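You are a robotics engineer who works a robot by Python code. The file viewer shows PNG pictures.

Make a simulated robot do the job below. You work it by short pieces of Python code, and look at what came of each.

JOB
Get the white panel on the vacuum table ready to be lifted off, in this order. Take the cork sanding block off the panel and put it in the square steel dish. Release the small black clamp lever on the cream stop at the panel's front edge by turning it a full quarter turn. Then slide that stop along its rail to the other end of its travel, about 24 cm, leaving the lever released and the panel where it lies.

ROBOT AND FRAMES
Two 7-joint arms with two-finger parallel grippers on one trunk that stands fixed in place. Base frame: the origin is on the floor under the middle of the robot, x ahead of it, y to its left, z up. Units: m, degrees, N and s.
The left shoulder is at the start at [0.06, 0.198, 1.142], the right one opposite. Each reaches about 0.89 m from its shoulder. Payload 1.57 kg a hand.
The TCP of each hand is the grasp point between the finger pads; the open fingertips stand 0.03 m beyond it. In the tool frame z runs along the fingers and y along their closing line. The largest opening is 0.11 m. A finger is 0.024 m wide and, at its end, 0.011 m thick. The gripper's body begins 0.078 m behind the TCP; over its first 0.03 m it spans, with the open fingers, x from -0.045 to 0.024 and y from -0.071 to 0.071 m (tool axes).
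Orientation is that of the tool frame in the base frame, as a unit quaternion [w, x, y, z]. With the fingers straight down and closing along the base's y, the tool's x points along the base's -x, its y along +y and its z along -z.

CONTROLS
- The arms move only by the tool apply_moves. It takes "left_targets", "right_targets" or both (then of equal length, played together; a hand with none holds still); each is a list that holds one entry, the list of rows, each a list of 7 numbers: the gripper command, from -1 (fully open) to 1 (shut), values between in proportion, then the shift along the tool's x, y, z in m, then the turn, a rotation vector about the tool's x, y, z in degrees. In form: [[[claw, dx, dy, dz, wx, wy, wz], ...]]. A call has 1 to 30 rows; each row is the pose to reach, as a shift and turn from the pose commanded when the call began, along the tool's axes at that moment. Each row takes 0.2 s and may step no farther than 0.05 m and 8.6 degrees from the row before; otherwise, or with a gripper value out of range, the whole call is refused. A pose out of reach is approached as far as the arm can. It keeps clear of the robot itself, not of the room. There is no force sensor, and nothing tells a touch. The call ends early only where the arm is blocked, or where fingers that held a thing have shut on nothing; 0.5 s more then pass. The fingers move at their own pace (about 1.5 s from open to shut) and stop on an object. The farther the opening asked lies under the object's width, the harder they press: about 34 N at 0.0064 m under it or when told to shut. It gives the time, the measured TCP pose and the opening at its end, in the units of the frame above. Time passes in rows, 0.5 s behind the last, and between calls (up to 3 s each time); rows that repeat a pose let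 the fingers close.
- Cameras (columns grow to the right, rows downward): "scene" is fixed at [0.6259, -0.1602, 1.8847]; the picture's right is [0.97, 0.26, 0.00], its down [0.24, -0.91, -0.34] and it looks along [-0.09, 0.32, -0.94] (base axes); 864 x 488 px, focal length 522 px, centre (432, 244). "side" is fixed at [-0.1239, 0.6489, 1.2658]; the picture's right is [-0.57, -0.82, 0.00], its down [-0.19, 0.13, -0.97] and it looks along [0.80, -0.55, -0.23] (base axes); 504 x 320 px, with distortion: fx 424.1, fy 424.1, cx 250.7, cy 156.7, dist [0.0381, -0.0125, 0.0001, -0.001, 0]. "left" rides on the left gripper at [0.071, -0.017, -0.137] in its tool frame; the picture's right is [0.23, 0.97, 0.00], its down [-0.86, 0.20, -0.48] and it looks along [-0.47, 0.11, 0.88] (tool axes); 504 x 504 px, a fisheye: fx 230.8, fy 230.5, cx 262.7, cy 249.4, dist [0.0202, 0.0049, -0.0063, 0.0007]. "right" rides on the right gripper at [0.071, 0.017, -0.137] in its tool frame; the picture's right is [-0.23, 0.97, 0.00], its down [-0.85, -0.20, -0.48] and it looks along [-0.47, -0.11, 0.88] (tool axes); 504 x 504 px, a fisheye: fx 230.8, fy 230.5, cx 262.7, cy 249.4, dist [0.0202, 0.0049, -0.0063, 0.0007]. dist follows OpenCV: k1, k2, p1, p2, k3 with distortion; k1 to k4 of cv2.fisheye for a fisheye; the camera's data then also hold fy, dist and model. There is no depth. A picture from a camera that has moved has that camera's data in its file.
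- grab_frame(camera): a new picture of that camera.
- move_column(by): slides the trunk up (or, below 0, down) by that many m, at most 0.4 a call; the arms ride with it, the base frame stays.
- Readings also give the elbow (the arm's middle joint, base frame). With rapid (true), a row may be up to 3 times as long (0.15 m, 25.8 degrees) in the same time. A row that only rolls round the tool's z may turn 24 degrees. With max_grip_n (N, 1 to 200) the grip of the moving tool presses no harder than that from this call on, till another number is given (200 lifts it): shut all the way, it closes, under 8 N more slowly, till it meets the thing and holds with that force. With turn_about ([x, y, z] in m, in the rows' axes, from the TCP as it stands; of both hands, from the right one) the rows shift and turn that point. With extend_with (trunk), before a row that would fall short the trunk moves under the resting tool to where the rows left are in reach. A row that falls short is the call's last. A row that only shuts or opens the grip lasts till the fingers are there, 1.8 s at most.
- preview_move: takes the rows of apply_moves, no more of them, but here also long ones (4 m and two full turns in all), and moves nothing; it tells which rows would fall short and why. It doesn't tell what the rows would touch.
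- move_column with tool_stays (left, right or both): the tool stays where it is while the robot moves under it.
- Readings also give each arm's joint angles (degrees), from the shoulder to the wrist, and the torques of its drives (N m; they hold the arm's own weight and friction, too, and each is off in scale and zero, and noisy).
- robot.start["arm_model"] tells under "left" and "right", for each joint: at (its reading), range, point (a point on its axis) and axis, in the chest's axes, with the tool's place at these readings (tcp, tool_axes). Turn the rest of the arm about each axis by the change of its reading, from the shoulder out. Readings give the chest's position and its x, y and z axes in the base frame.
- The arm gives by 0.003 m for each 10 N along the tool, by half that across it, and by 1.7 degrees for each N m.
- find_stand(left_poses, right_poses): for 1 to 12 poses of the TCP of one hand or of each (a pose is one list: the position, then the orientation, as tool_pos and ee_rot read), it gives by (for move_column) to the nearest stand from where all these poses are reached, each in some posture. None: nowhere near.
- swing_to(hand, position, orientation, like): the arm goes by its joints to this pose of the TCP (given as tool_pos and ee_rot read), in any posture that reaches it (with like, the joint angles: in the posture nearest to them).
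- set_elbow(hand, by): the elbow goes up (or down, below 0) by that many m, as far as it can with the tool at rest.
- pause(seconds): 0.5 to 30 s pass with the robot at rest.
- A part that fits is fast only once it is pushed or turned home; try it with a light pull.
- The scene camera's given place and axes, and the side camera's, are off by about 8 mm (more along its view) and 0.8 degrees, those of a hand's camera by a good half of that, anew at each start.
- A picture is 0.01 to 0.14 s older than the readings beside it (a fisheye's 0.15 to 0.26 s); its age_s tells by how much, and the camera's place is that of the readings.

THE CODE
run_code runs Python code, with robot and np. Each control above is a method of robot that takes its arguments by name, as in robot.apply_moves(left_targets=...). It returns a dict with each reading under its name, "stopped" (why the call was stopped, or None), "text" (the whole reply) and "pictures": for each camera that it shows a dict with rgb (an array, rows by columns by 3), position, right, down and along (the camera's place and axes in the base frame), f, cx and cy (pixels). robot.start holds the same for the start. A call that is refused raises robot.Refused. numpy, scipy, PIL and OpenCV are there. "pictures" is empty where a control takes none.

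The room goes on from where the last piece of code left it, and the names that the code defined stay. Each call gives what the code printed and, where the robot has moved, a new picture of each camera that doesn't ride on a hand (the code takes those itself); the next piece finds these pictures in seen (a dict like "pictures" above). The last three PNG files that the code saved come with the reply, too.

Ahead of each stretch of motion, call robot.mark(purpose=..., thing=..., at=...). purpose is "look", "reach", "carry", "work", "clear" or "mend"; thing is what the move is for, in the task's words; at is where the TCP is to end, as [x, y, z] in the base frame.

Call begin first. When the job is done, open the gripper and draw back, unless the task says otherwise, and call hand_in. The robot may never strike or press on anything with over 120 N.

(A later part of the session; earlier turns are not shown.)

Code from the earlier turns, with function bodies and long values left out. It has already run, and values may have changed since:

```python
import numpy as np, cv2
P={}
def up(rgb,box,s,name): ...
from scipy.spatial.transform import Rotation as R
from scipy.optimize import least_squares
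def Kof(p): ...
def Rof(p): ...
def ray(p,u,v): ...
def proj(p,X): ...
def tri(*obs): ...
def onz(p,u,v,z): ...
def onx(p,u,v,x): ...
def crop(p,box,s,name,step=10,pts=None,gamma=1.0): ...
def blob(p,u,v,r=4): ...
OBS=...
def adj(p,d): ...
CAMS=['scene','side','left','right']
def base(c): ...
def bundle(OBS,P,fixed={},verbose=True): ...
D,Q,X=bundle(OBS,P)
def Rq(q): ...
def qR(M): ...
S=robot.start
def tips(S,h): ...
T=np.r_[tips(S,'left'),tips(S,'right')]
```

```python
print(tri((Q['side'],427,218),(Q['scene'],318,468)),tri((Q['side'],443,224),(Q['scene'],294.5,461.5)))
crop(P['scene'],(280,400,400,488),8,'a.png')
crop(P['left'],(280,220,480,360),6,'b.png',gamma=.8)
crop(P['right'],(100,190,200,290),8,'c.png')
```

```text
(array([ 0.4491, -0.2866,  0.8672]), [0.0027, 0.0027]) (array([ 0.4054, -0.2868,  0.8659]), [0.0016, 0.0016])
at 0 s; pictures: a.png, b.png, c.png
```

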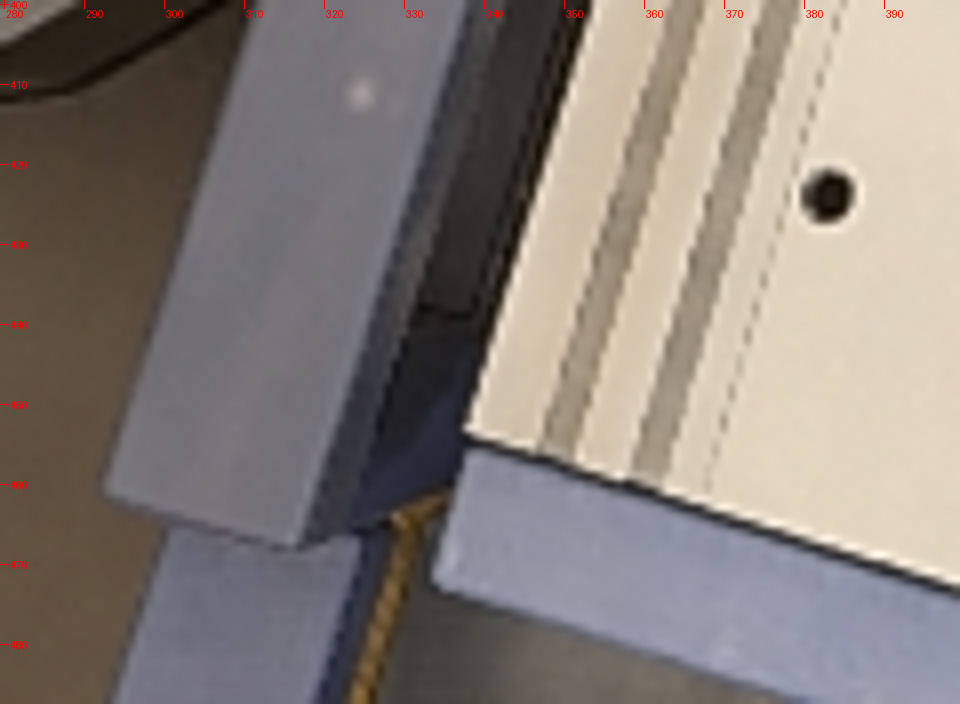

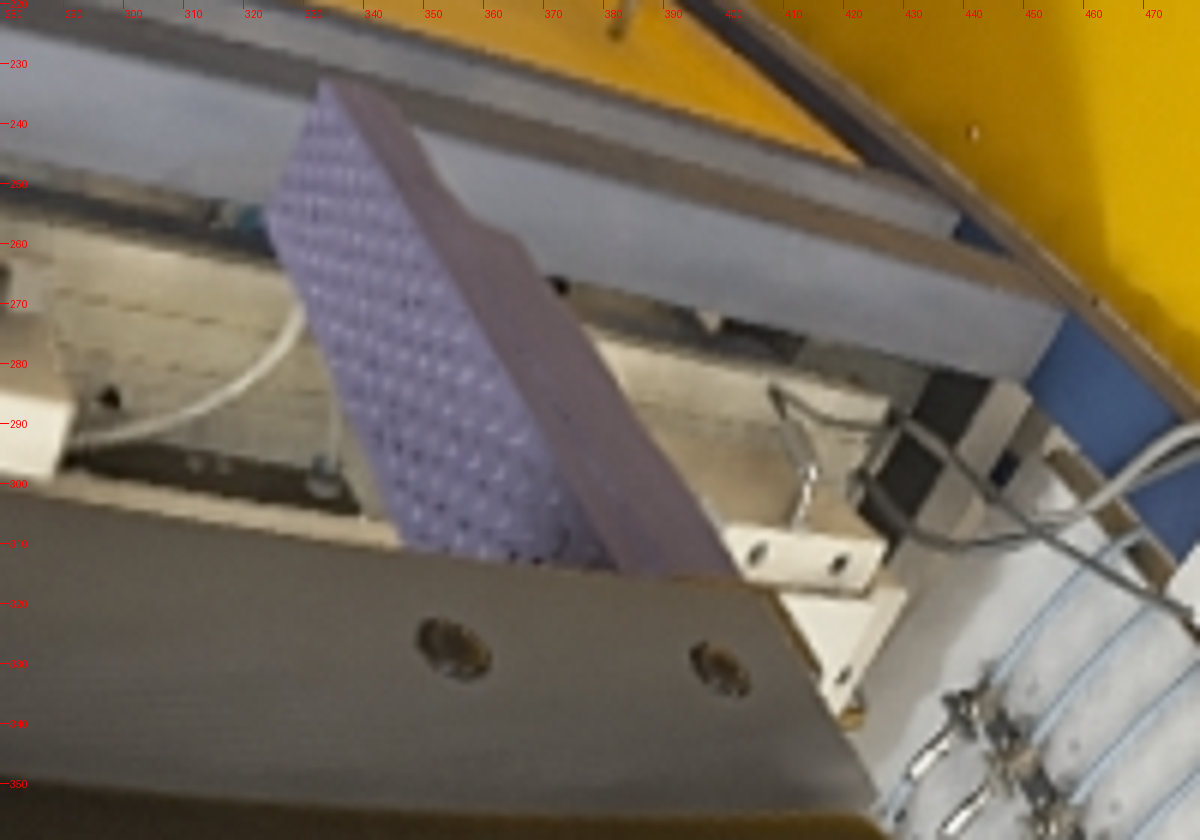

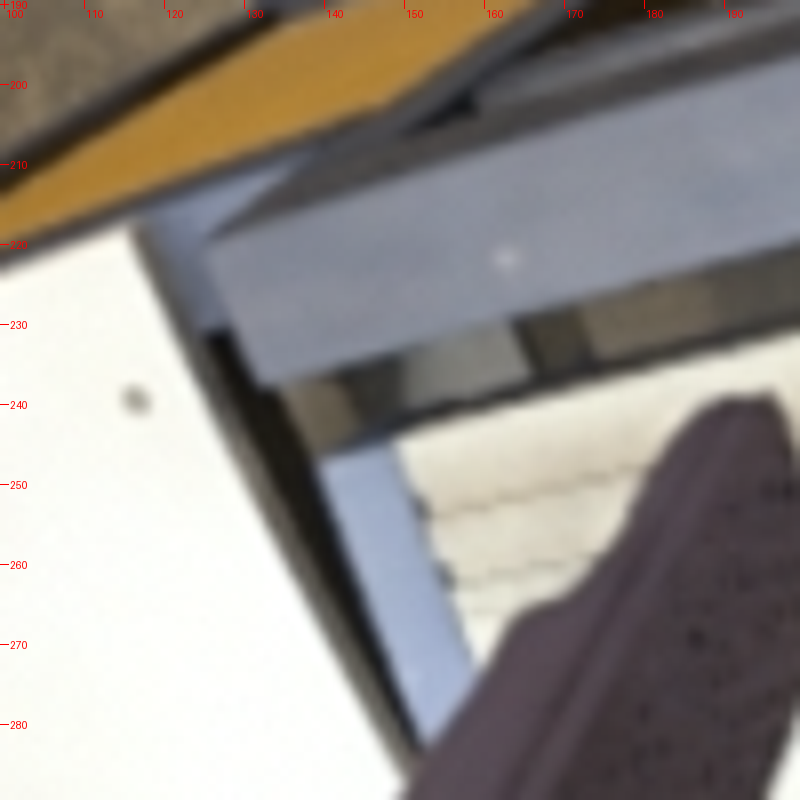

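```python
from scipy.spatial.transform import Slerp
from scipy.interpolate import PchipInterpolator
TH=np.radians(11.0)
U=np.array([np.cos(TH),0,np.sin(TH)]);Y=np.array([0,1.,0]);N=np.array([-np.sin(TH),0,np.cos(TH)])
B=np.stack([U,Y,N],1)
for k in X: print(k,(X[k]@B).round(4))
def rot(ax,deg): return R.from_rotvec(np.array(ax,float)*np.radians(deg)).as_matrix()
def frame(z,y):
    z=np.array(z,float);z/=np.linalg.norm(z);y=np.array(y,float);y=y-z*(y@z);y/=np.linalg.norm(y);return np.stack([np.cross(y,z),y,z],1)
def claw(w): return float(np.clip(1-2*w/0.11,-1,1))
CMD={'p':np.array(S['left_tool_pos'],float),'M':Rq(S['left_ee_rot'])}
def rows_of(path,c=None):
    c=c or CMD
    return [[claw(w)]+[float(a) for a in c['M'].T@(p-c['p'])]+[float(a) for a in np.degrees(R.from_matrix(c['M'].T@M).as_rotvec())] for p,M,w in path]
def prev(path):
    r=robot.preview_move(left_targets=[rows_of(path)]); print(r['text']); return r
blk_top=np.mean([X[k] for k in['blk_nl','blk_fl','blk_fr','blk_nr']],0)
dish_top=np.mean([X[k] for k in['d_nl','d_fl','d_fr','d_nr']],0)
print(blk_top,blk_top@B,dish_top,dish_top@B)
for sgn in (1,-1):
  for lean in (0,15):
    Mb=rot(U,-lean)@frame(-N,sgn*U)
    pg=blk_top+0.008*N
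    pd=B@np.array([dish_top@U-0.005,dish_top[1],0.760+0.003+0.028+0.008])
    print(sgn,lean,Mb.round(2).T)
    r=prev([(pg+0.07*N,Mb,.09),(pg,Mb,.09),(pg+.05*N,Mb,.06),(pd+.13*N,Mb,.06),(pd,Mb,.06)])
print(r.keys())
```

```text
blk_nl [0.8063 0.4048 0.877 ]
blk_fl [0.8657 0.4049 0.8768]
blk_fr [0.8669 0.2973 0.8758]
blk_nr [0.8068 0.2973 0.8755]
blk_nl_b [0.8051 0.4045 0.8499]
blk_nr_b [0.8055 0.2981 0.8504]
st_nl [0.6646 0.4533 0.8475]
st_nr [0.6649 0.395  0.8462]
st_fl [0.6927 0.4538 0.8477]
st_fr [0.694  0.3956 0.8463]
tip [0.6364 0.365  0.7997]
hub [0.6393 0.4226 0.7982]
hA [0.6997 0.4928 0.7603]
hB [0.6983 0.2692 0.7614]
hC [0.7012 0.0422 0.7585]
hD [ 0.7001 -0.1839  0.7564]
pan_nr [0.6976 0.1565 0.8524]
pin_nr [0.7519 0.2126 0.8541]
pin_fr [1.04   0.2125 0.8508]
d_nl [0.7975 0.0426 0.7968]
d_fl [0.9492 0.0437 0.7985]
d_fr [ 0.9515 -0.1103  0.7959]
d_nr [ 0.7976 -0.1104  0.7966]
[0.65385656 0.35105602 1.01978609] [0.83642774 0.35105602 0.87628803] [ 0.70583844 -0.03360275  0.94905992] [ 0.87395937 -0.03360275  0.79694269]
1 0 [[ 0.    1.    0.  ]
 [ 0.98  0.    0.19]
 [ 0.19  0.   -0.98]]
left hand would fall short: row 4, 5 (row 4: the arm would meet the other arm; short by 0.049 m and 0.0 degrees; no clear posture reaches the last pose from here; it does with the tool turned by [-10.0, -11.0, -2.0] degrees about the base axes; with extend_with the robot looks for a place from which the rows are in reach)
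1 15 [[ 0.05  0.97 -0.25]
 [ 0.98 -0.    0.19]
 [ 0.18 -0.26 -0.95]]
every row is in reach
-1 0 [[ 0.   -1.    0.  ]
 [-0.98  0.   -0.19]
 [ 0.19  0.   -0.98]]
left hand would fall short: row 4, 5 (row 4: the arm would meet the other arm; short by 0.049 m and 0.0 degrees; no clear posture reaches the last pose from here; it does with the tool turned by [-21.0, -21.0, -4.0] degrees about the base axes; with extend_with the robot looks for a place from which the rows are in reach)
-1 15 [[-0.05 -0.97  0.25]
 [-0.98  0.   -0.19]
 [ 0.18 -0.26 -0.95]]
every row is in reach
dict_keys(['stopped', 'text', 'every row is in reach', 'pictures'])
at 0 s; pictures: scene, side
```

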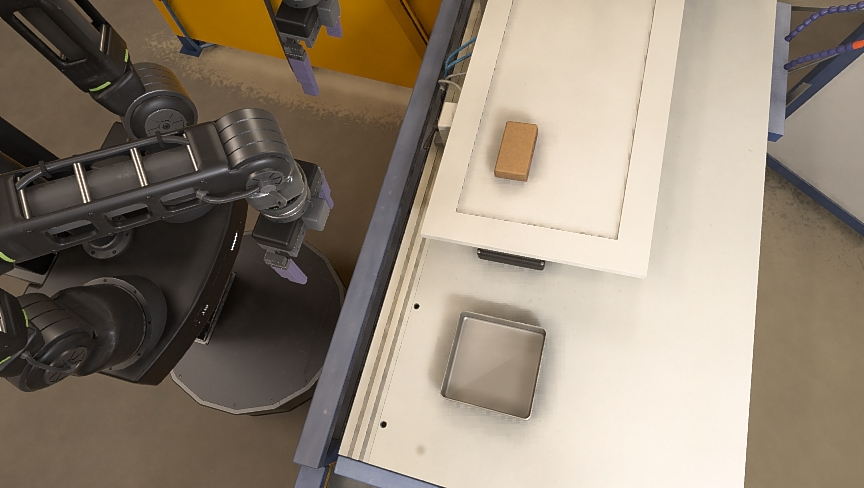

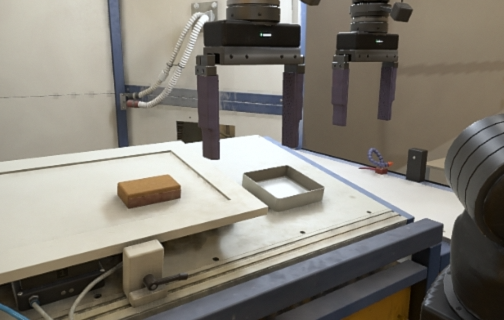

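```python
CMDR={'p':np.array(S['right_tool_pos'],float),'M':Rq(S['right_ee_rot'])}
pr_new=np.array([0.37,-0.13,1.175])
def prev2(path):
    rr=rows_of([(pr_new,CMDR['M'],0.11)]*len(path),CMDR)
    r=robot.preview_move(left_targets=[rows_of(path)],right_targets=[rr]); print(r['text']); return r
hub=B@np.array([0.6405,0.4238,0.7985])
def lever_pose(al,de,ang,r=0.044,back=0.019):
    a=np.radians(al); M0=rot(U,de)@frame(U*np.cos(a)-N*np.sin(a),U*np.sin(a)+N*np.cos(a))
    z=M0[:,2]; c=np.cross(z,Y); c/=np.linalg.norm(c); M0=frame(z,c)
    p0=hub-r*Y-back*M0[:,2]
    Rr=rot(U,-ang); return hub+Rr@(p0-hub),Rr@M0
Mb=rot(U,-15)@frame(-N,U)
pg=blk_top+0.008*N
pd=B@np.array([dish_top@U-0.005,dish_top[1],0.760+0.003+0.028+0.008])
pre=[(pg+0.07*N,Mb,.09),(pg,Mb,.09),(pg+.05*N,Mb,.06),(pd+.13*N,Mb,.06),(pd,Mb,.06),(pd+.13*N,Mb,.06)]
ps=B@np.array([0.675,0.424,0.847])
for al,de in [(30,0),(30,45),(45,20),(45,45),(60,30),(75,30)]:
    p0,M0=lever_pose(al,de,0)
    L=[(p0-0.05*M0[:,2],M0,.03)]+[(*lever_pose(al,de,a),.01) for a in range(0,91,15)]
    p1,M1=lever_pose(al,de,90)
    Ms=frame(-N,Y)
    L+=[(p1-0.05*M1[:,2],M1,.03),(ps+.06*N,Ms,.08),(ps,Ms,.08),(ps-.25*Y,Ms,.08)]
    print(al,de,M0.T.round(2).tolist(),M1.T.round(2).tolist()); prev2(pre+L)
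```

```text
30 0 [[0.0, 1.0, 0.0], [0.33, 0.0, 0.95], [0.95, 0.0, -0.33]] [[0.19, 0.0, -0.98], [0.49, 0.87, 0.1], [0.85, -0.5, 0.17]]
left hand would fall short: row 7, 8, 16 (row 7: joint 4, 5 at its end (1 is at the shoulder); short by 0.164 m and 22.0 degrees; another posture of the arm reaches the last pose; with extend_with the robot looks for a place from which the rows are in reach)
30 45 [[-0.35, 0.94, 0.07], [0.19, -0.0, 0.98], [0.92, 0.35, -0.18]] [[-0.14, 0.13, -0.98], [0.37, 0.93, 0.07], [0.92, -0.35, -0.18]]
left hand would fall short: row 7, 8, 9, 10, 11, 12, 13, 14, 15, 16 (row 7: joint 4 at its end (1 is at the shoulder); short by 0.172 m and 29.0 degrees; another posture of the arm reaches the last pose; with extend_with the robot looks for a place from which the rows are in reach)
45 20 [[-0.2, 0.97, 0.13], [0.53, 0.0, 0.85], [0.82, 0.24, -0.52]] [[0.01, 0.17, -0.99], [0.67, 0.73, 0.13], [0.74, -0.66, -0.1]]
left hand would fall short: row 7, 8, 9 (row 7: joint 4 at its end (1 is at the shoulder); short by 0.123 m and 15.0 degrees; another posture of the arm reaches the last pose; with extend_with the robot looks for a place from which the rows are in reach)
45 45 [[-0.46, 0.87, 0.21], [0.41, 0.0, 0.91], [0.79, 0.5, -0.36]] [[-0.24, 0.29, -0.93], [0.57, 0.82, 0.11], [0.79, -0.5, -0.36]]
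left hand would fall short: row 7, 8, 9, 10, 11, 12, 13, 14 (row 7: joint 4 at its end (1 is at the shoulder); short by 0.12 m and 19.0 degrees; another posture of the arm reaches the last pose; with extend_with the robot looks for a place from which the rows are in reach)
60 30 [[-0.3, 0.9, 0.31], [0.71, 0.0, 0.7], [0.63, 0.43, -0.64]] [[-0.06, 0.36, -0.93], [0.82, 0.55, 0.16], [0.57, -0.75, -0.33]]
left hand would fall short: row 7 (row 7: joint 4 at its end (1 is at the shoulder); short by 0.052 m and 7.0 degrees; another posture of the arm reaches the last pose; with extend_with the robot looks for a place from which the rows are in reach)
75 30 [[-0.23, 0.88, 0.43], [0.88, -0.0, 0.47], [0.41, 0.48, -0.77]] [[0.03, 0.46, -0.89], [0.94, 0.3, 0.18], [0.35, -0.84, -0.42]]
left hand would fall short: row 15 (row 15: joint 6 at its end (1 is at the shoulder); short by 0.032 m and 0.0 degrees; another posture of the arm reaches the last pose; with extend_with the robot looks for a place from which the rows are in reach)
at 0 s; pictures: scene, side
```

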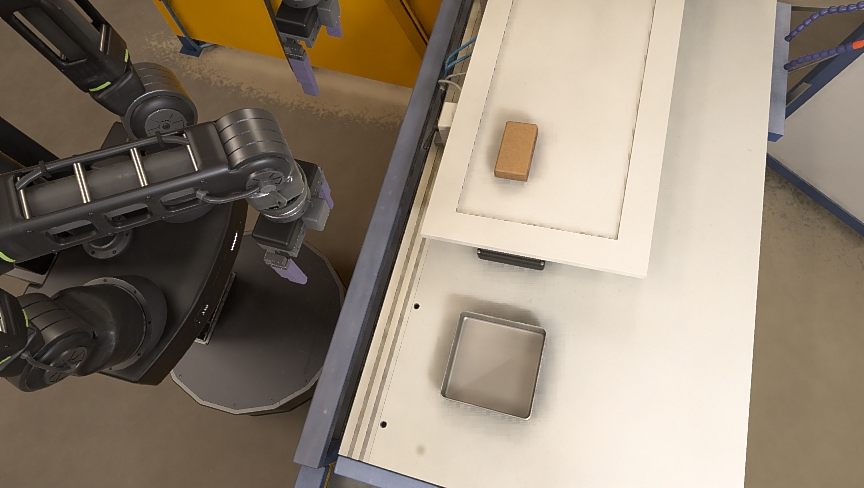

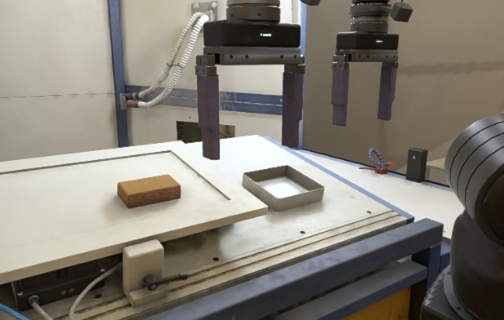

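```python
def smooth(wps,vmax=0.042,wmax=7.5,c=None,w0=None,nmin=3,ease=(1,1)):
    # wps: list of (p,M,width); flowing path from the commanded pose
    c=c or CMD
    ps_=[c['p']]+[w[0] for w in wps];Ms_=[c['M']]+[w[1] for w in wps];ws=[c.get('w',0.11) if w0 is None else w0]+[w[2] for w in wps]
    rv=[R.from_matrix(Ms_[0].T@M).as_rotvec() for M in Ms_]
    d=[max(np.linalg.norm(ps_[i+1]-ps_[i])/vmax,np.degrees(R.from_matrix(Ms_[i].T@Ms_[i+1]).magnitude())/wmax,1e-3) for i in range(len(wps))]
    t=np.r_[0,np.cumsum(d)]
    fp=PchipInterpolator(t,np.array(ps_)@B);fr=Slerp(t,R.from_matrix(np.array(Ms_)));fw=PchipInterpolator(t,ws)
    tt=np.linspace(0,t[-1],600);pp=fp(tt);rr=fr(tt)
    ds=np.maximum(np.linalg.norm(np.diff(pp,axis=0),axis=1)/vmax,np.degrees((rr[:-1].inv()*rr[1:]).magnitude())/wmax)+1e-9
    s=np.r_[0,np.cumsum(ds)];n=nmin
    while True:
        i=np.arange(n)+.5;v=np.ones(n)
        if ease[0]: v=np.minimum(v,i/2+.1)
        if ease[1]: v=np.minimum(v,(n-i)/2.5+.05)
        if v.sum()>=s[-1]: break
        n+=1
    ti=np.clip(np.interp(np.cumsum(v)/v.sum()*s[-1],s,tt),0,t[-1])
    return [(B@fp(a),fr(a).as_matrix(),float(fw(a))) for a in ti]
LAST={}
def go(path,rpath=None,**kw):
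    a={'left_targets':[rows_of(path)]}
    if rpath: a['right_targets']=[rows_of(rpath,CMDR)]
    r=robot.apply_moves(**a,**kw)
    LAST['r']=r
    print(r['text'])
    if r['stopped']:
        print('STOPPED',r['stopped']); CMD.update(p=np.array(r['left_tool_pos']),M=Rq(r['left_ee_rot']))
    else:
        CMD.update(p=path[-1][0].copy(),M=path[-1][1].copy(),w=path[-1][2])
        if rpath: CMDR.update(p=rpath[-1][0].copy(),M=rpath[-1][1].copy())
    print('err (u,y,n) mm',((np.array(r['left_tool_pos'])-path[-1][0])@B*1000).round(1),'deg',(np.degrees(R.from_matrix(Rq(r['left_ee_rot'])@path[-1][1].T).as_rotvec())@B).round(2))
    return r
def grab(c,name):
    P[name]=robot.grab_frame(camera=c)['pictures'][c]; Q[name]=adj(P[name],D[c]); return Q[name]
pg=blk_top+0.011*N+0.005*Y
ppre=pg-0.06*Mb[:,2]
path=smooth([(pg-0.11*Mb[:,2]-0.07*U,rot(N,-12)@Mb,.095),(ppre,Mb,.09)])
print(np.degrees(R.from_matrix(Mb@CMD['M'].T).as_rotvec()))
if np.degrees(R.from_matrix(Mb@CMD['M'].T).as_rotvec())[2]<0:
    path=smooth([(pg-0.11*Mb[:,2]-0.05*U,rot(N,12)@Mb,.095),(ppre,Mb,.09)])
n=len(path);print(n)
e=lambda x:3*x*x-2*x**3
rpath=[(CMDR['p']+(pr_new-CMDR['p'])*e((i+1)/n),CMDR['M'],.11) for i in range(n)]
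r=robot.preview_move(left_targets=[rows_of(path)],right_targets=[rows_of(rpath,CMDR)]);print(r['text'])
if 'every row' in r['text']:
    robot.mark(purpose='reach',thing='cork sanding block',at=[float(a) for a in pg])
    go(path,rpath)
    q=grab('left','left_1')
    crop(q,(100,120,420,400),4,'a.png',pts=proj(q,np.array([X[k] for k in X])))
```

```text
[ -3.09432932 -20.47014657 -90.44586272]
15
every row is in reach
clock: 4.2
left_tool_pos: [0.6397, 0.3723, 1.0876]
left_ee_rot: [0.156, 0.706, 0.691, -0.023]
left_gripper_width: 0.091
left_joint angles: [29.9, 40.6, 27.1, 52.6, -20.7, 78.7, -101.3]
left_joint torques: [-7.87, -16.53, 5.55, -5.18, 0.36, -0.22, 0.03]
left_elbow: [0.2634, 0.3648, 1.3089]
right_tool_pos: [0.3707, -0.1294, 1.1743]
right_ee_rot: [0.001, 0.0, 1.0, 0.001]
right_gripper_width: 0.1099
right_joint angles: [-17.9, -3.3, 8.9, 112.0, -17.6, 80.9, 31.0]
right_joint torques: [-2.44, -6.03, 2.64, -6.83, 0.0, -0.02, 0.03]
right_elbow: [0.0779, -0.2927, 1.4357]
left joints allow a turn about the tool's z of: [70.0, -290.0]
right joints allow a turn about the tool's z of: [140.0, -200.0]
trunk travel left (down, up): [-0.59, 0.0]
chest position: [0.0016, 0.0008, 1.1422]
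chest axes: [[1.0, -0.0001, -0.0015], [0.0001, 1.0, -0.0006], [0.0015, 0.0006, 1.0]]
err (u,y,n) mm [-1.   0.7  0.3] deg [0.41 0.14 0.16]
at 4 s; pictures: scene, side, a.png
```

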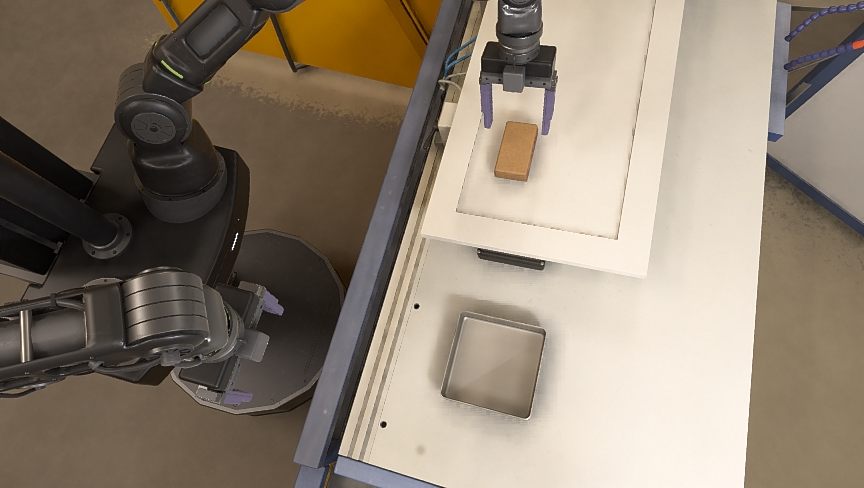

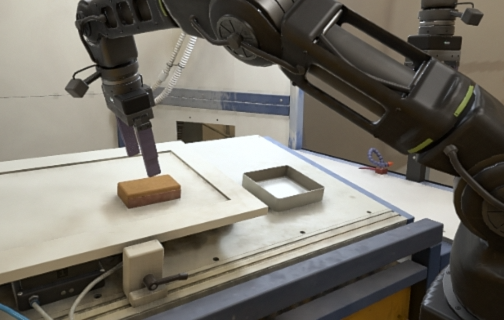

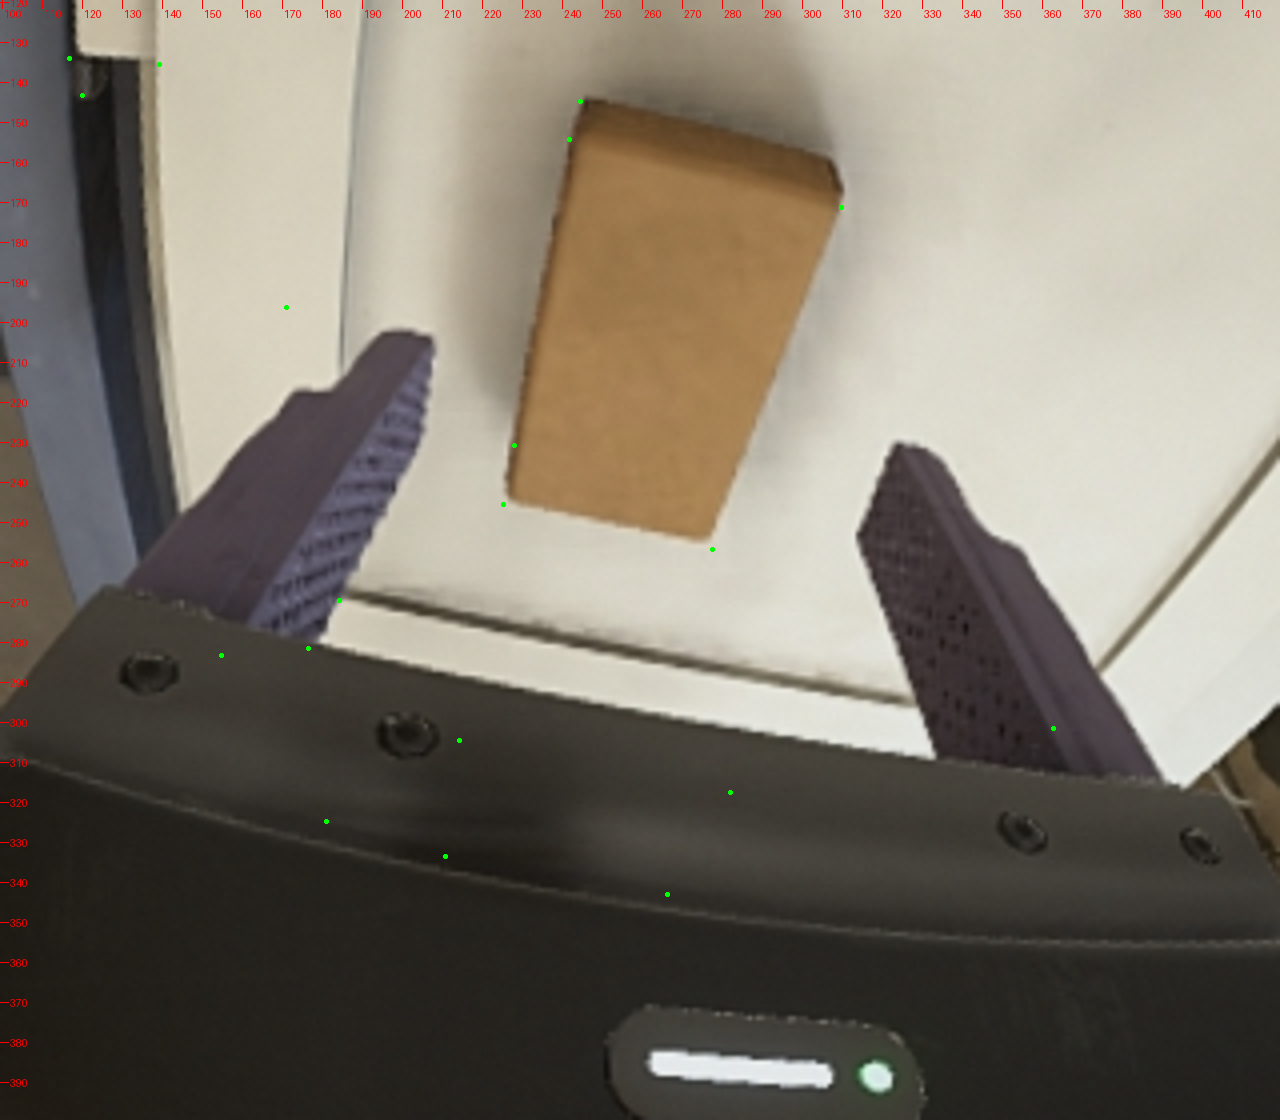

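```python
robot.mark(purpose='reach',thing='cork sanding block',at=[float(a) for a in pg])
path=smooth([(pg,Mb,.08)],vmax=.025)+[(pg,Mb,0.0)]
r=go(path,max_grip_n=20)
q=grab('left','left_2'); crop(q,(100,120,420,400),3,'a.png')
q=grab('right','right_1'); crop(q,(200,160,500,360),4,'b.png',pts=proj(q,np.array([X[k] for k in X])))
q=grab('side','side_2'); crop(q,(100,130,220,230),8,'c.png')
```

```text
clock: 6.9
left_tool_pos: [0.6516, 0.3569, 1.0309]
left_ee_rot: [0.156, 0.707, 0.689, -0.025]
left_gripper_width: 0.0591
left_joint angles: [29.9, 44.3, 26.0, 56.4, -21.6, 71.7, -100.8]
left_joint torques: [-7.97, -17.04, 5.89, -4.77, 0.43, -0.35, 0.02]
left_elbow: [0.2765, 0.3638, 1.292]
right_tool_pos: [0.3707, -0.1294, 1.1742]
right_ee_rot: [0.001, 0.0, 1.0, 0.001]
right_gripper_width: 0.1099
right_joint angles: [-17.9, -3.3, 8.9, 112.0, -17.6, 80.9, 31.0]
right_joint torques: [-2.41, -6.3, 2.73, -6.83, 0.01, -0.01, 0.05]
right_elbow: [0.0779, -0.2927, 1.4357]
left joints allow a turn about the tool's z of: [80.0, -290.0]
trunk travel left (down, up): [-0.59, 0.0]
chest position: [0.0017, 0.0008, 1.1422]
chest axes: [[1.0, 0.0, -0.0016], [0.0, 1.0, -0.0006], [0.0016, 0.0006, 1.0]]
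err (u,y,n) mm [-0.1  0.8  0.3] deg [ 0.22  0.27 -0.08]
at 7 s; pictures: scene, side, a.png, b.png, c.png
```

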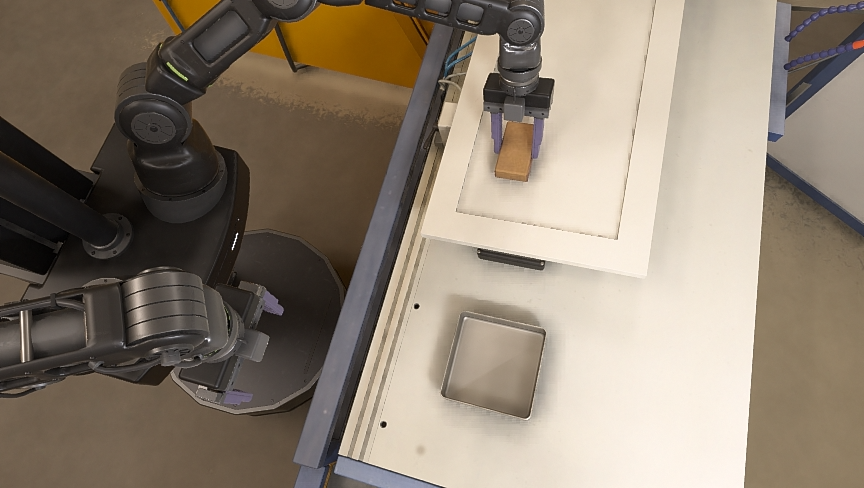

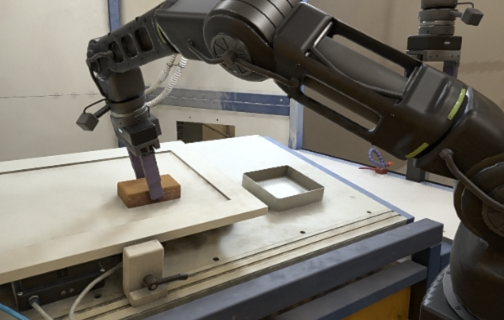

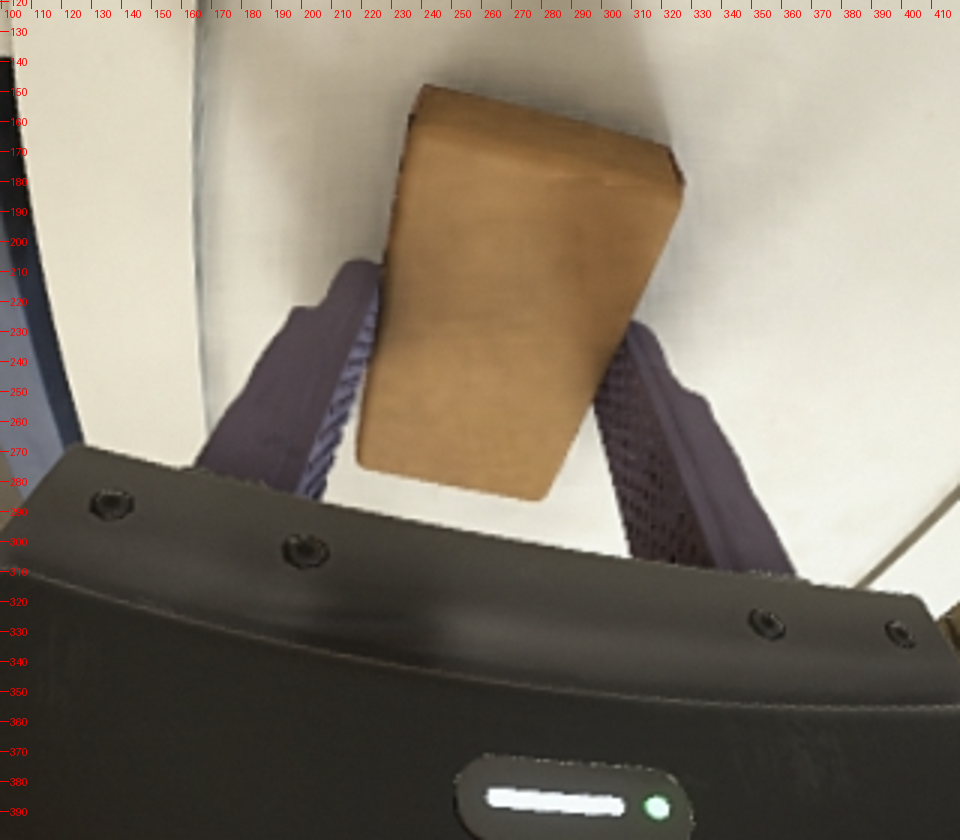

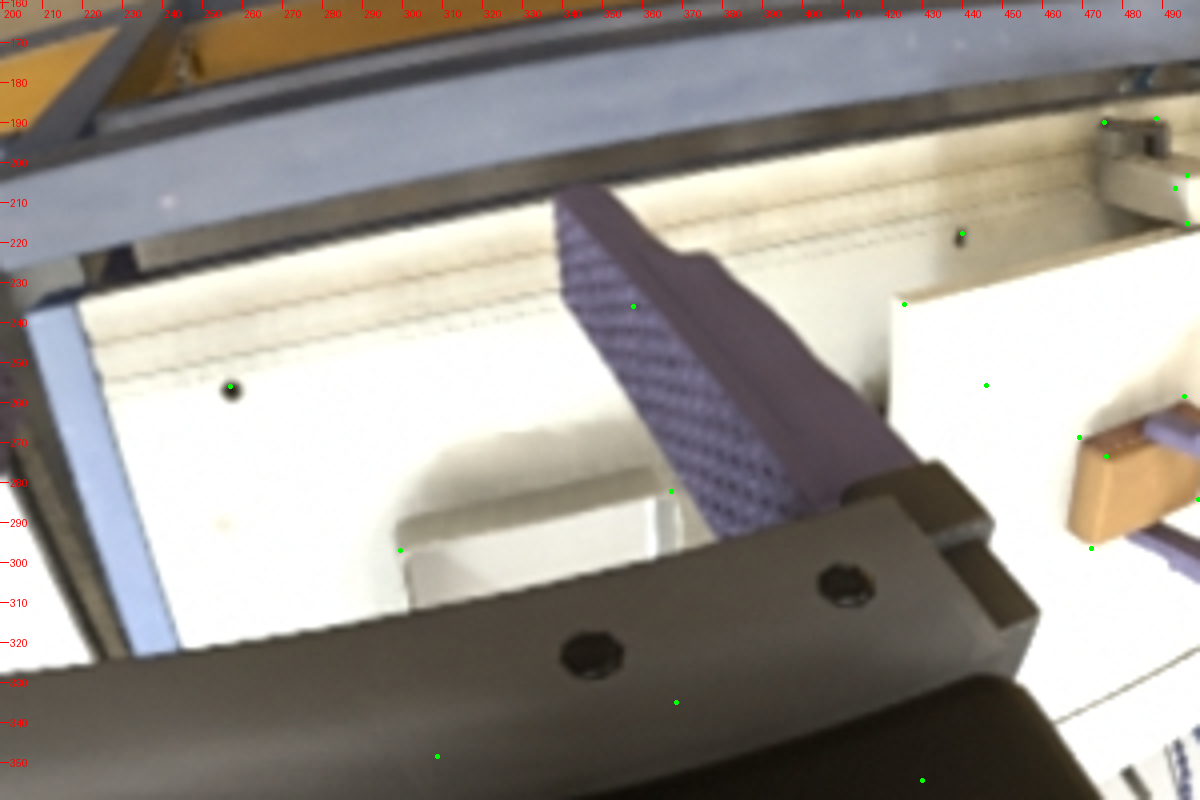

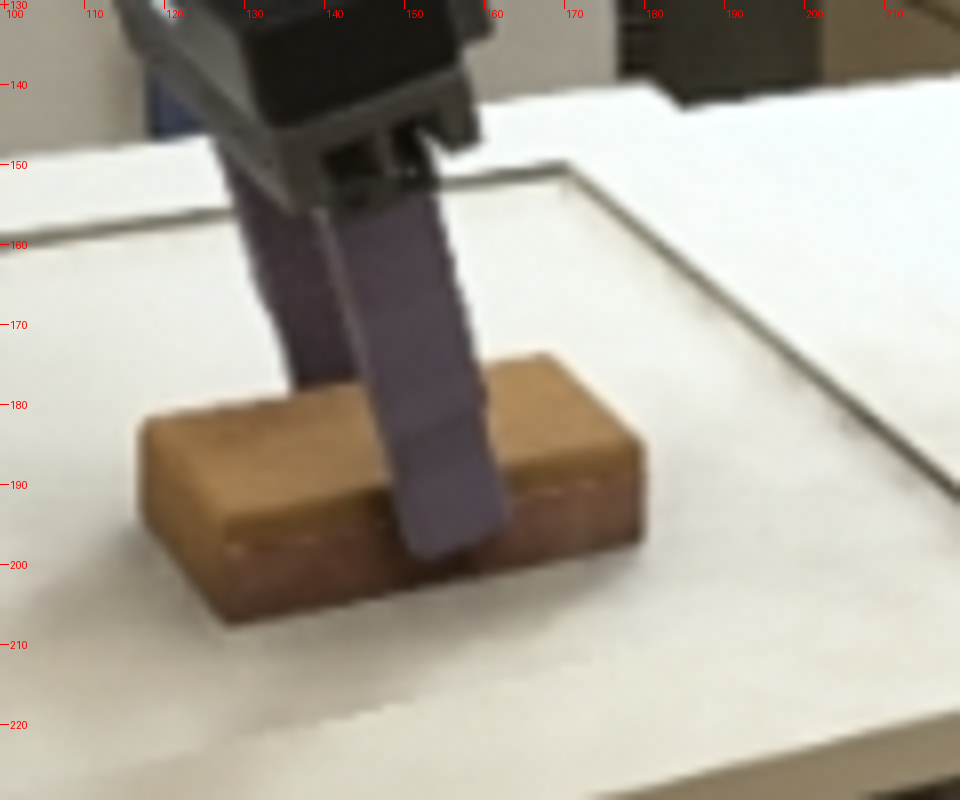

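```python
def T(u,y,n): return B@np.array([u,y,n],float)
g=pg@B
pd=T(0.872,-0.029,0.800)
path=smooth([(T(g[0],g[1]-0.003,g[2]+0.025),Mb,0),(T(g[0]+.006,g[1]-0.07,g[2]+0.048),Mb,0),(T(0.864,0.07,g[2]+0.035),Mb,0),(T(0.872,-0.024,0.865),Mb,0),(pd,Mb,0)],vmax=.036)
print(len(path))
r=prev(path)
if 'every row' in r['text']:
    robot.mark(purpose='carry',thing='cork sanding block',at=[float(a) for a in pd])
    r=go(path)
    q=grab('left','left_3'); crop(q,(100,60,420,400),3,'a.png',pts=proj(q,np.array([X[k] for k in X])))
    q=grab('right','right_3'); crop(q,(200,160,500,360),3,'b.png')
    q=grab('side','side_3'); crop(q,(220,120,340,220),8,'c.png')
```

```text
16
every row is in reach
clock: 10.5
left_tool_pos: [0.7037, -0.0315, 0.9542]
left_ee_rot: [0.161, 0.706, 0.689, -0.026]
left_gripper_width: 0.0591
left_joint angles: [-7.8, 68.9, 20.2, 45.8, -30.1, 60.2, -65.7]
left_joint torques: [-7.69, -15.44, 3.06, -4.2, -0.21, -0.55, -0.05]
left_elbow: [0.3535, 0.1767, 1.2338]
right_tool_pos: [0.3708, -0.1305, 1.1747]
right_ee_rot: [0.001, 0.0, 1.0, 0.001]
right_gripper_width: 0.1099
right_joint angles: [-17.9, -3.3, 8.9, 112.0, -17.6, 80.9, 31.0]
right_joint torques: [-1.99, -5.74, 2.55, -7.08, -0.04, -0.1, 0.0]
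right_elbow: [0.0779, -0.2927, 1.4357]
left joints allow a turn about the tool's z of: [110.0, -260.0]
trunk travel left (down, up): [-0.59, 0.0]
chest position: [0.0022, -0.0004, 1.1407]
chest axes: [[1.0, -0.0001, -0.0012], [0.0001, 1.0, 0.0004], [0.0012, -0.0004, 1.0]]
err (u,y,n) mm [ 0.8 -2.5  2.4] deg [-0.26 -0.04  0.09]
at 11 s; pictures: scene, side, a.png, b.png, c.png
```

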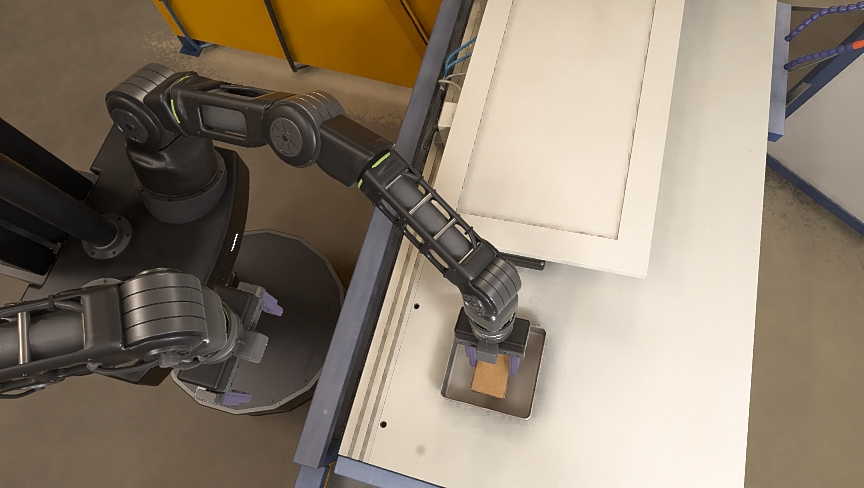

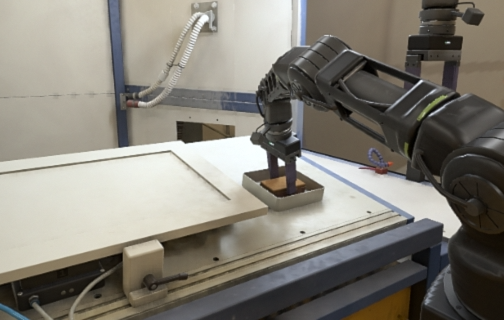

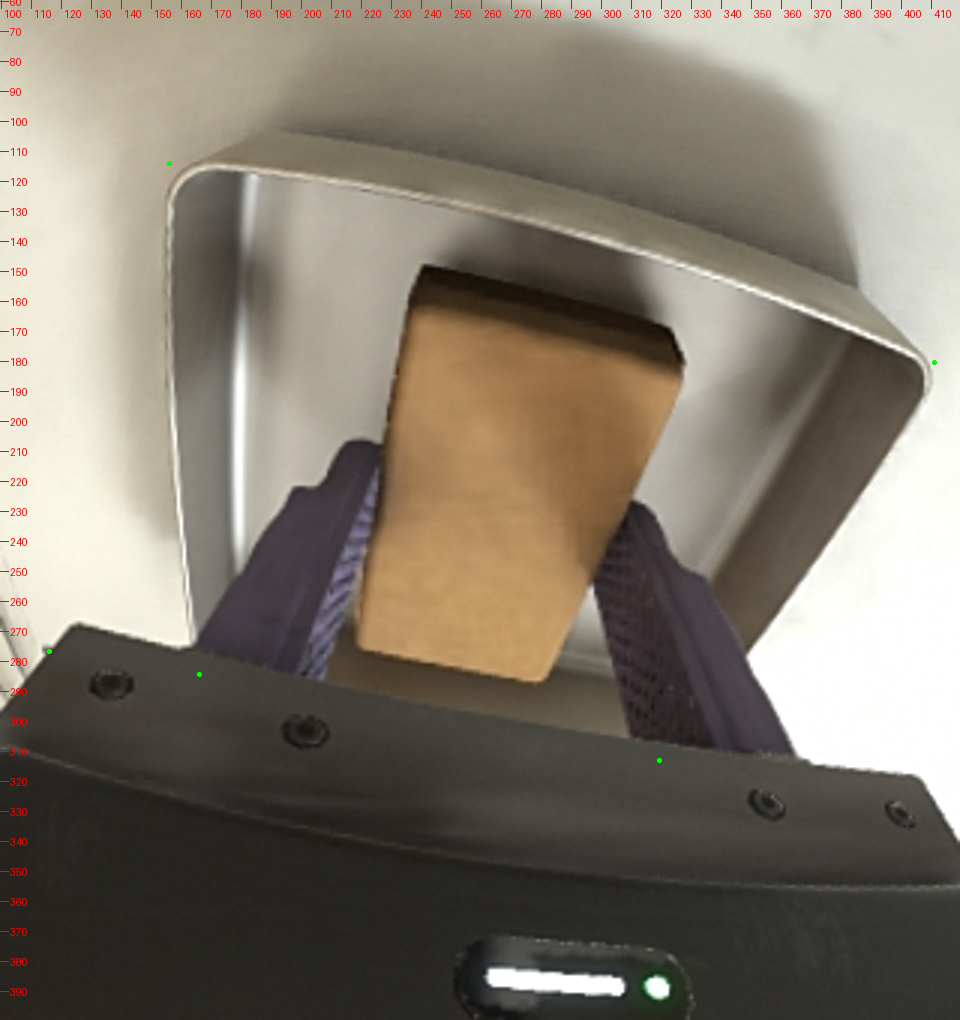

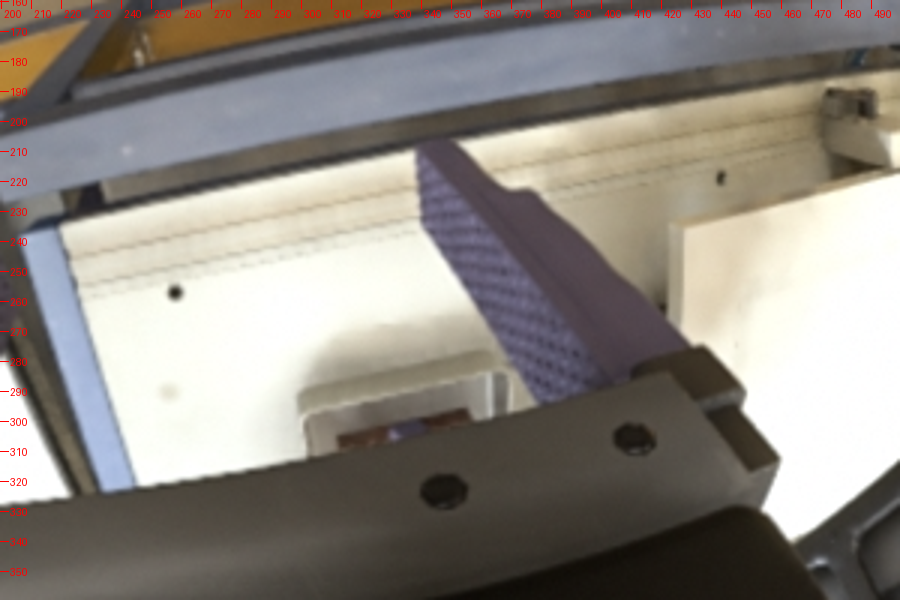

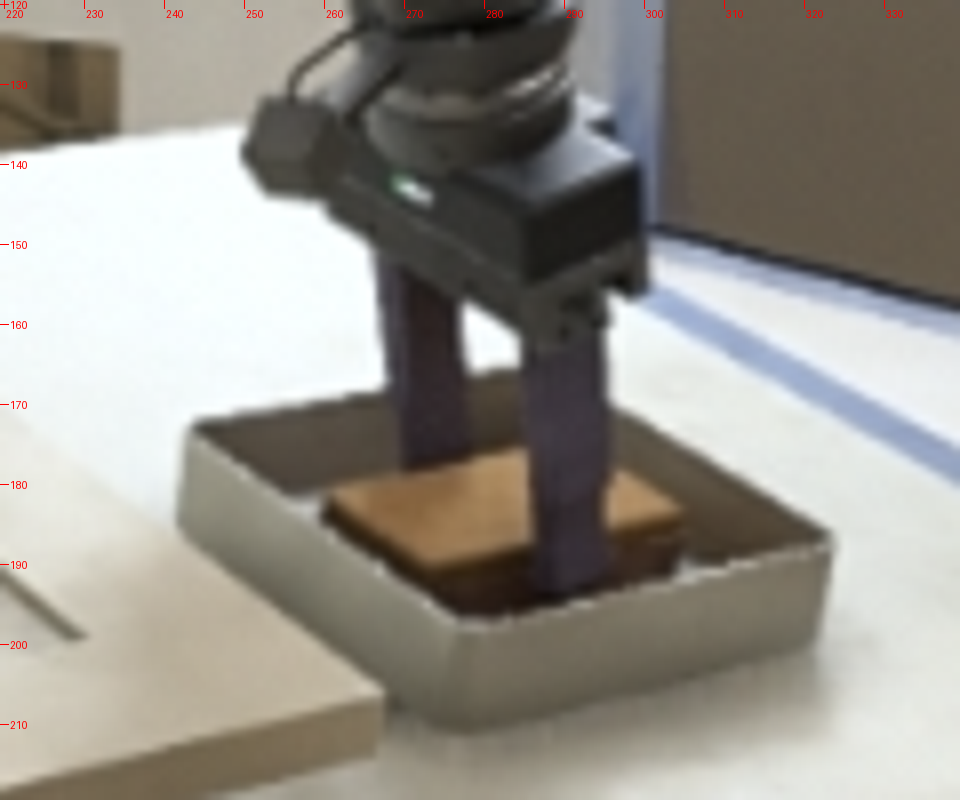

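```python
def boxpts(x0,x1,y0,y1,z0,z1,s=0.006):
    g=[np.linspace(a,b,max(2,int(abs(b-a)/s)+1)) for a,b in((x0,x1),(y0,y1),(z0,z1))]
    return np.stack(np.meshgrid(*g),-1).reshape(-1,3)
def hand(w):
    h=w/2
    return {'fing':np.concatenate([np.r_[boxpts(-.012,.012,s*h,s*(h+.011),-.005,.03,.003),boxpts(-.012,.012,s*h,s*(h+.016),-.078,-.003,.004)] for s in(1,-1)]),
      'body':np.r_[boxpts(-.045,.024,-.071,.071,-.108,-.078),boxpts(-.045,.032,-.065,.065,-.14,-.108),boxpts(-.04,.04,-.04,.04,-.29,-.14,.01)],
      'cam':boxpts(.055,.105,-.04,.005,-.18,-.125)}
def bd(p,lo,hi): 
    d=np.maximum(np.array(lo)-p,p-np.array(hi)); return (np.linalg.norm(np.maximum(d,0),axis=1)+np.minimum(d.max(1),0)).min()
ENV={'panel':([.696,.156,.833],[1.1,1.0,.854]),'stop':([.6645,.395,.76],[.694,.454,.848]),'foot':([.645,.395,.76],[.665,.454,.777]),'table':([.62,-.3,.7],[1.3,1.1,.761]),'hose':([.60,.51,.7],[.70,.70,.815]),'dish':([.795,-.112,.75],[.953,.045,.798])}
def clear(path,skip=()):
    out={}
    for p,M,w in path:
        for k,h in hand(max(w,0.008)).items():
            W=p+h@M.T;Wt=W@B
            for e_,(lo,hi) in ENV.items():
                if e_ not in skip: out[k,e_]=min(out.get((k,e_),9),bd(Wt,lo,hi))
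            out[k,'bar']=min(out.get((k,'bar'),9),bd(W,[.403,-.3,.8],[.449,1.2,.867]))
    return {f'{a}-{b}':round(v*1000) for (a,b),v in sorted(out.items(),key=lambda t:t[1]) if v<0.04}
up_=[(pd+0.12*N,Mb,.08)]
for al,de in [(55,15),(55,25),(60,20),(60,30),(65,25),(65,35),(70,25),(70,35),(80,35),(90,35)]:
    p0,M0=lever_pose(al,de,0)
    L=[(p0-0.03*M0[:,2]+.01*N,M0,.025),(p0,M0,.025)]+[(*lever_pose(al,de,a),.01) for a in range(0,93,23)]
    p1,M1=lever_pose(al,de,92)
    L+=[(p1,M1,.022),(p1+0.04*N,M1,.022)]
    Ms=frame(-N,Y)
    print(al,de,clear(L)); prev(up_+L+[(ps+.08*N,Ms,.08),(ps,Ms,.08),(ps-.25*Y,Ms,.08)])
```

```text
55 15 {'fing-stop': -1, 'cam-bar': 10, 'fing-foot': 12, 'fing-table': 13, 'body-hose': 18, 'fing-bar': 24, 'fing-hose': 30, 'fing-panel': 30}
left hand would fall short: row 2 (row 2: joint 4 at its end (1 is at the shoulder); short by 0.047 m and 4.0 degrees; another posture of the arm reaches the last pose; with extend_with the robot looks for a place from which the rows are in reach)
55 25 {'fing-stop': -1, 'fing-table': 12, 'fing-foot': 13, 'fing-bar': 24, 'cam-bar': 26, 'fing-panel': 29, 'body-hose': 34, 'fing-hose': 40}
left hand would fall short: row 2 (row 2: joint 4 at its end (1 is at the shoulder); short by 0.06 m and 6.0 degrees; another posture of the arm reaches the last pose; with extend_with the robot looks for a place from which the rows are in reach)
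60 20 {'fing-stop': -1, 'cam-bar': 7, 'fing-table': 13, 'fing-foot': 13, 'fing-bar': 23, 'body-hose': 29, 'fing-panel': 29, 'fing-hose': 36, 'cam-hose': 37}
left hand would fall short: row 2 (row 2: joint 4 at its end (1 is at the shoulder); short by 0.024 m and 2.0 degrees; another posture of the arm reaches the last pose; with extend_with the robot looks for a place from which the rows are in reach)
60 30 {'fing-stop': -2, 'fing-table': 12, 'fing-foot': 14, 'fing-bar': 23, 'fing-panel': 29, 'cam-bar': 34}
left hand would fall short: row 2 (row 2: joint 4 at its end (1 is at the shoulder); short by 0.036 m and 4.0 degrees; another posture of the arm reaches the last pose; with extend_with the robot looks for a place from which the rows are in reach)
65 25 {'fing-stop': -1, 'fing-table': 14, 'fing-foot': 14, 'cam-bar': 21, 'fing-bar': 22, 'fing-panel': 29, 'cam-hose': 30, 'body-panel': 37, 'body-hose': 38}
every row is in reach
65 35 {'fing-stop': -2, 'fing-table': 12, 'fing-foot': 15, 'fing-bar': 23, 'fing-panel': 29, 'body-panel': 39}
every row is in reach
70 25 {'fing-stop': -1, 'fing-foot': 15, 'fing-table': 15, 'cam-hose': 17, 'fing-bar': 21, 'cam-bar': 24, 'body-panel': 26, 'fing-panel': 30, 'body-hose': 40}
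every row is in reach
70 35 {'fing-stop': -2, 'fing-table': 14, 'fing-foot': 15, 'fing-bar': 21, 'fing-panel': 29, 'cam-hose': 29, 'body-panel': 29}
every row is in reach
80 35 {'fing-stop': -1, 'body-panel': 12, 'cam-hose': 16, 'fing-foot': 16, 'fing-table': 17, 'fing-bar': 19, 'fing-panel': 31}
left hand would fall short: row 10 (row 10: joint 6 at its end (1 is at the shoulder); short by 0.029 m and 0.0 degrees; another posture of the arm reaches the last pose; with extend_with the robot looks for a place from which the rows are in reach)
90 35 {'fing-stop': -3, 'body-panel': -2, 'fing-foot': 15, 'cam-hose': 18, 'fing-bar': 20, 'fing-table': 22, 'fing-panel': 27}
left hand would fall short: row 8, 9, 10, 11 (row 8: joint 6 at its end (1 is at the shoulder); short by 0.009 m and 9.0 degrees; another posture of the arm reaches the last pose; with extend_with the robot looks for a place from which the rows are in reach)
at 11 s; pictures: scene, side
```

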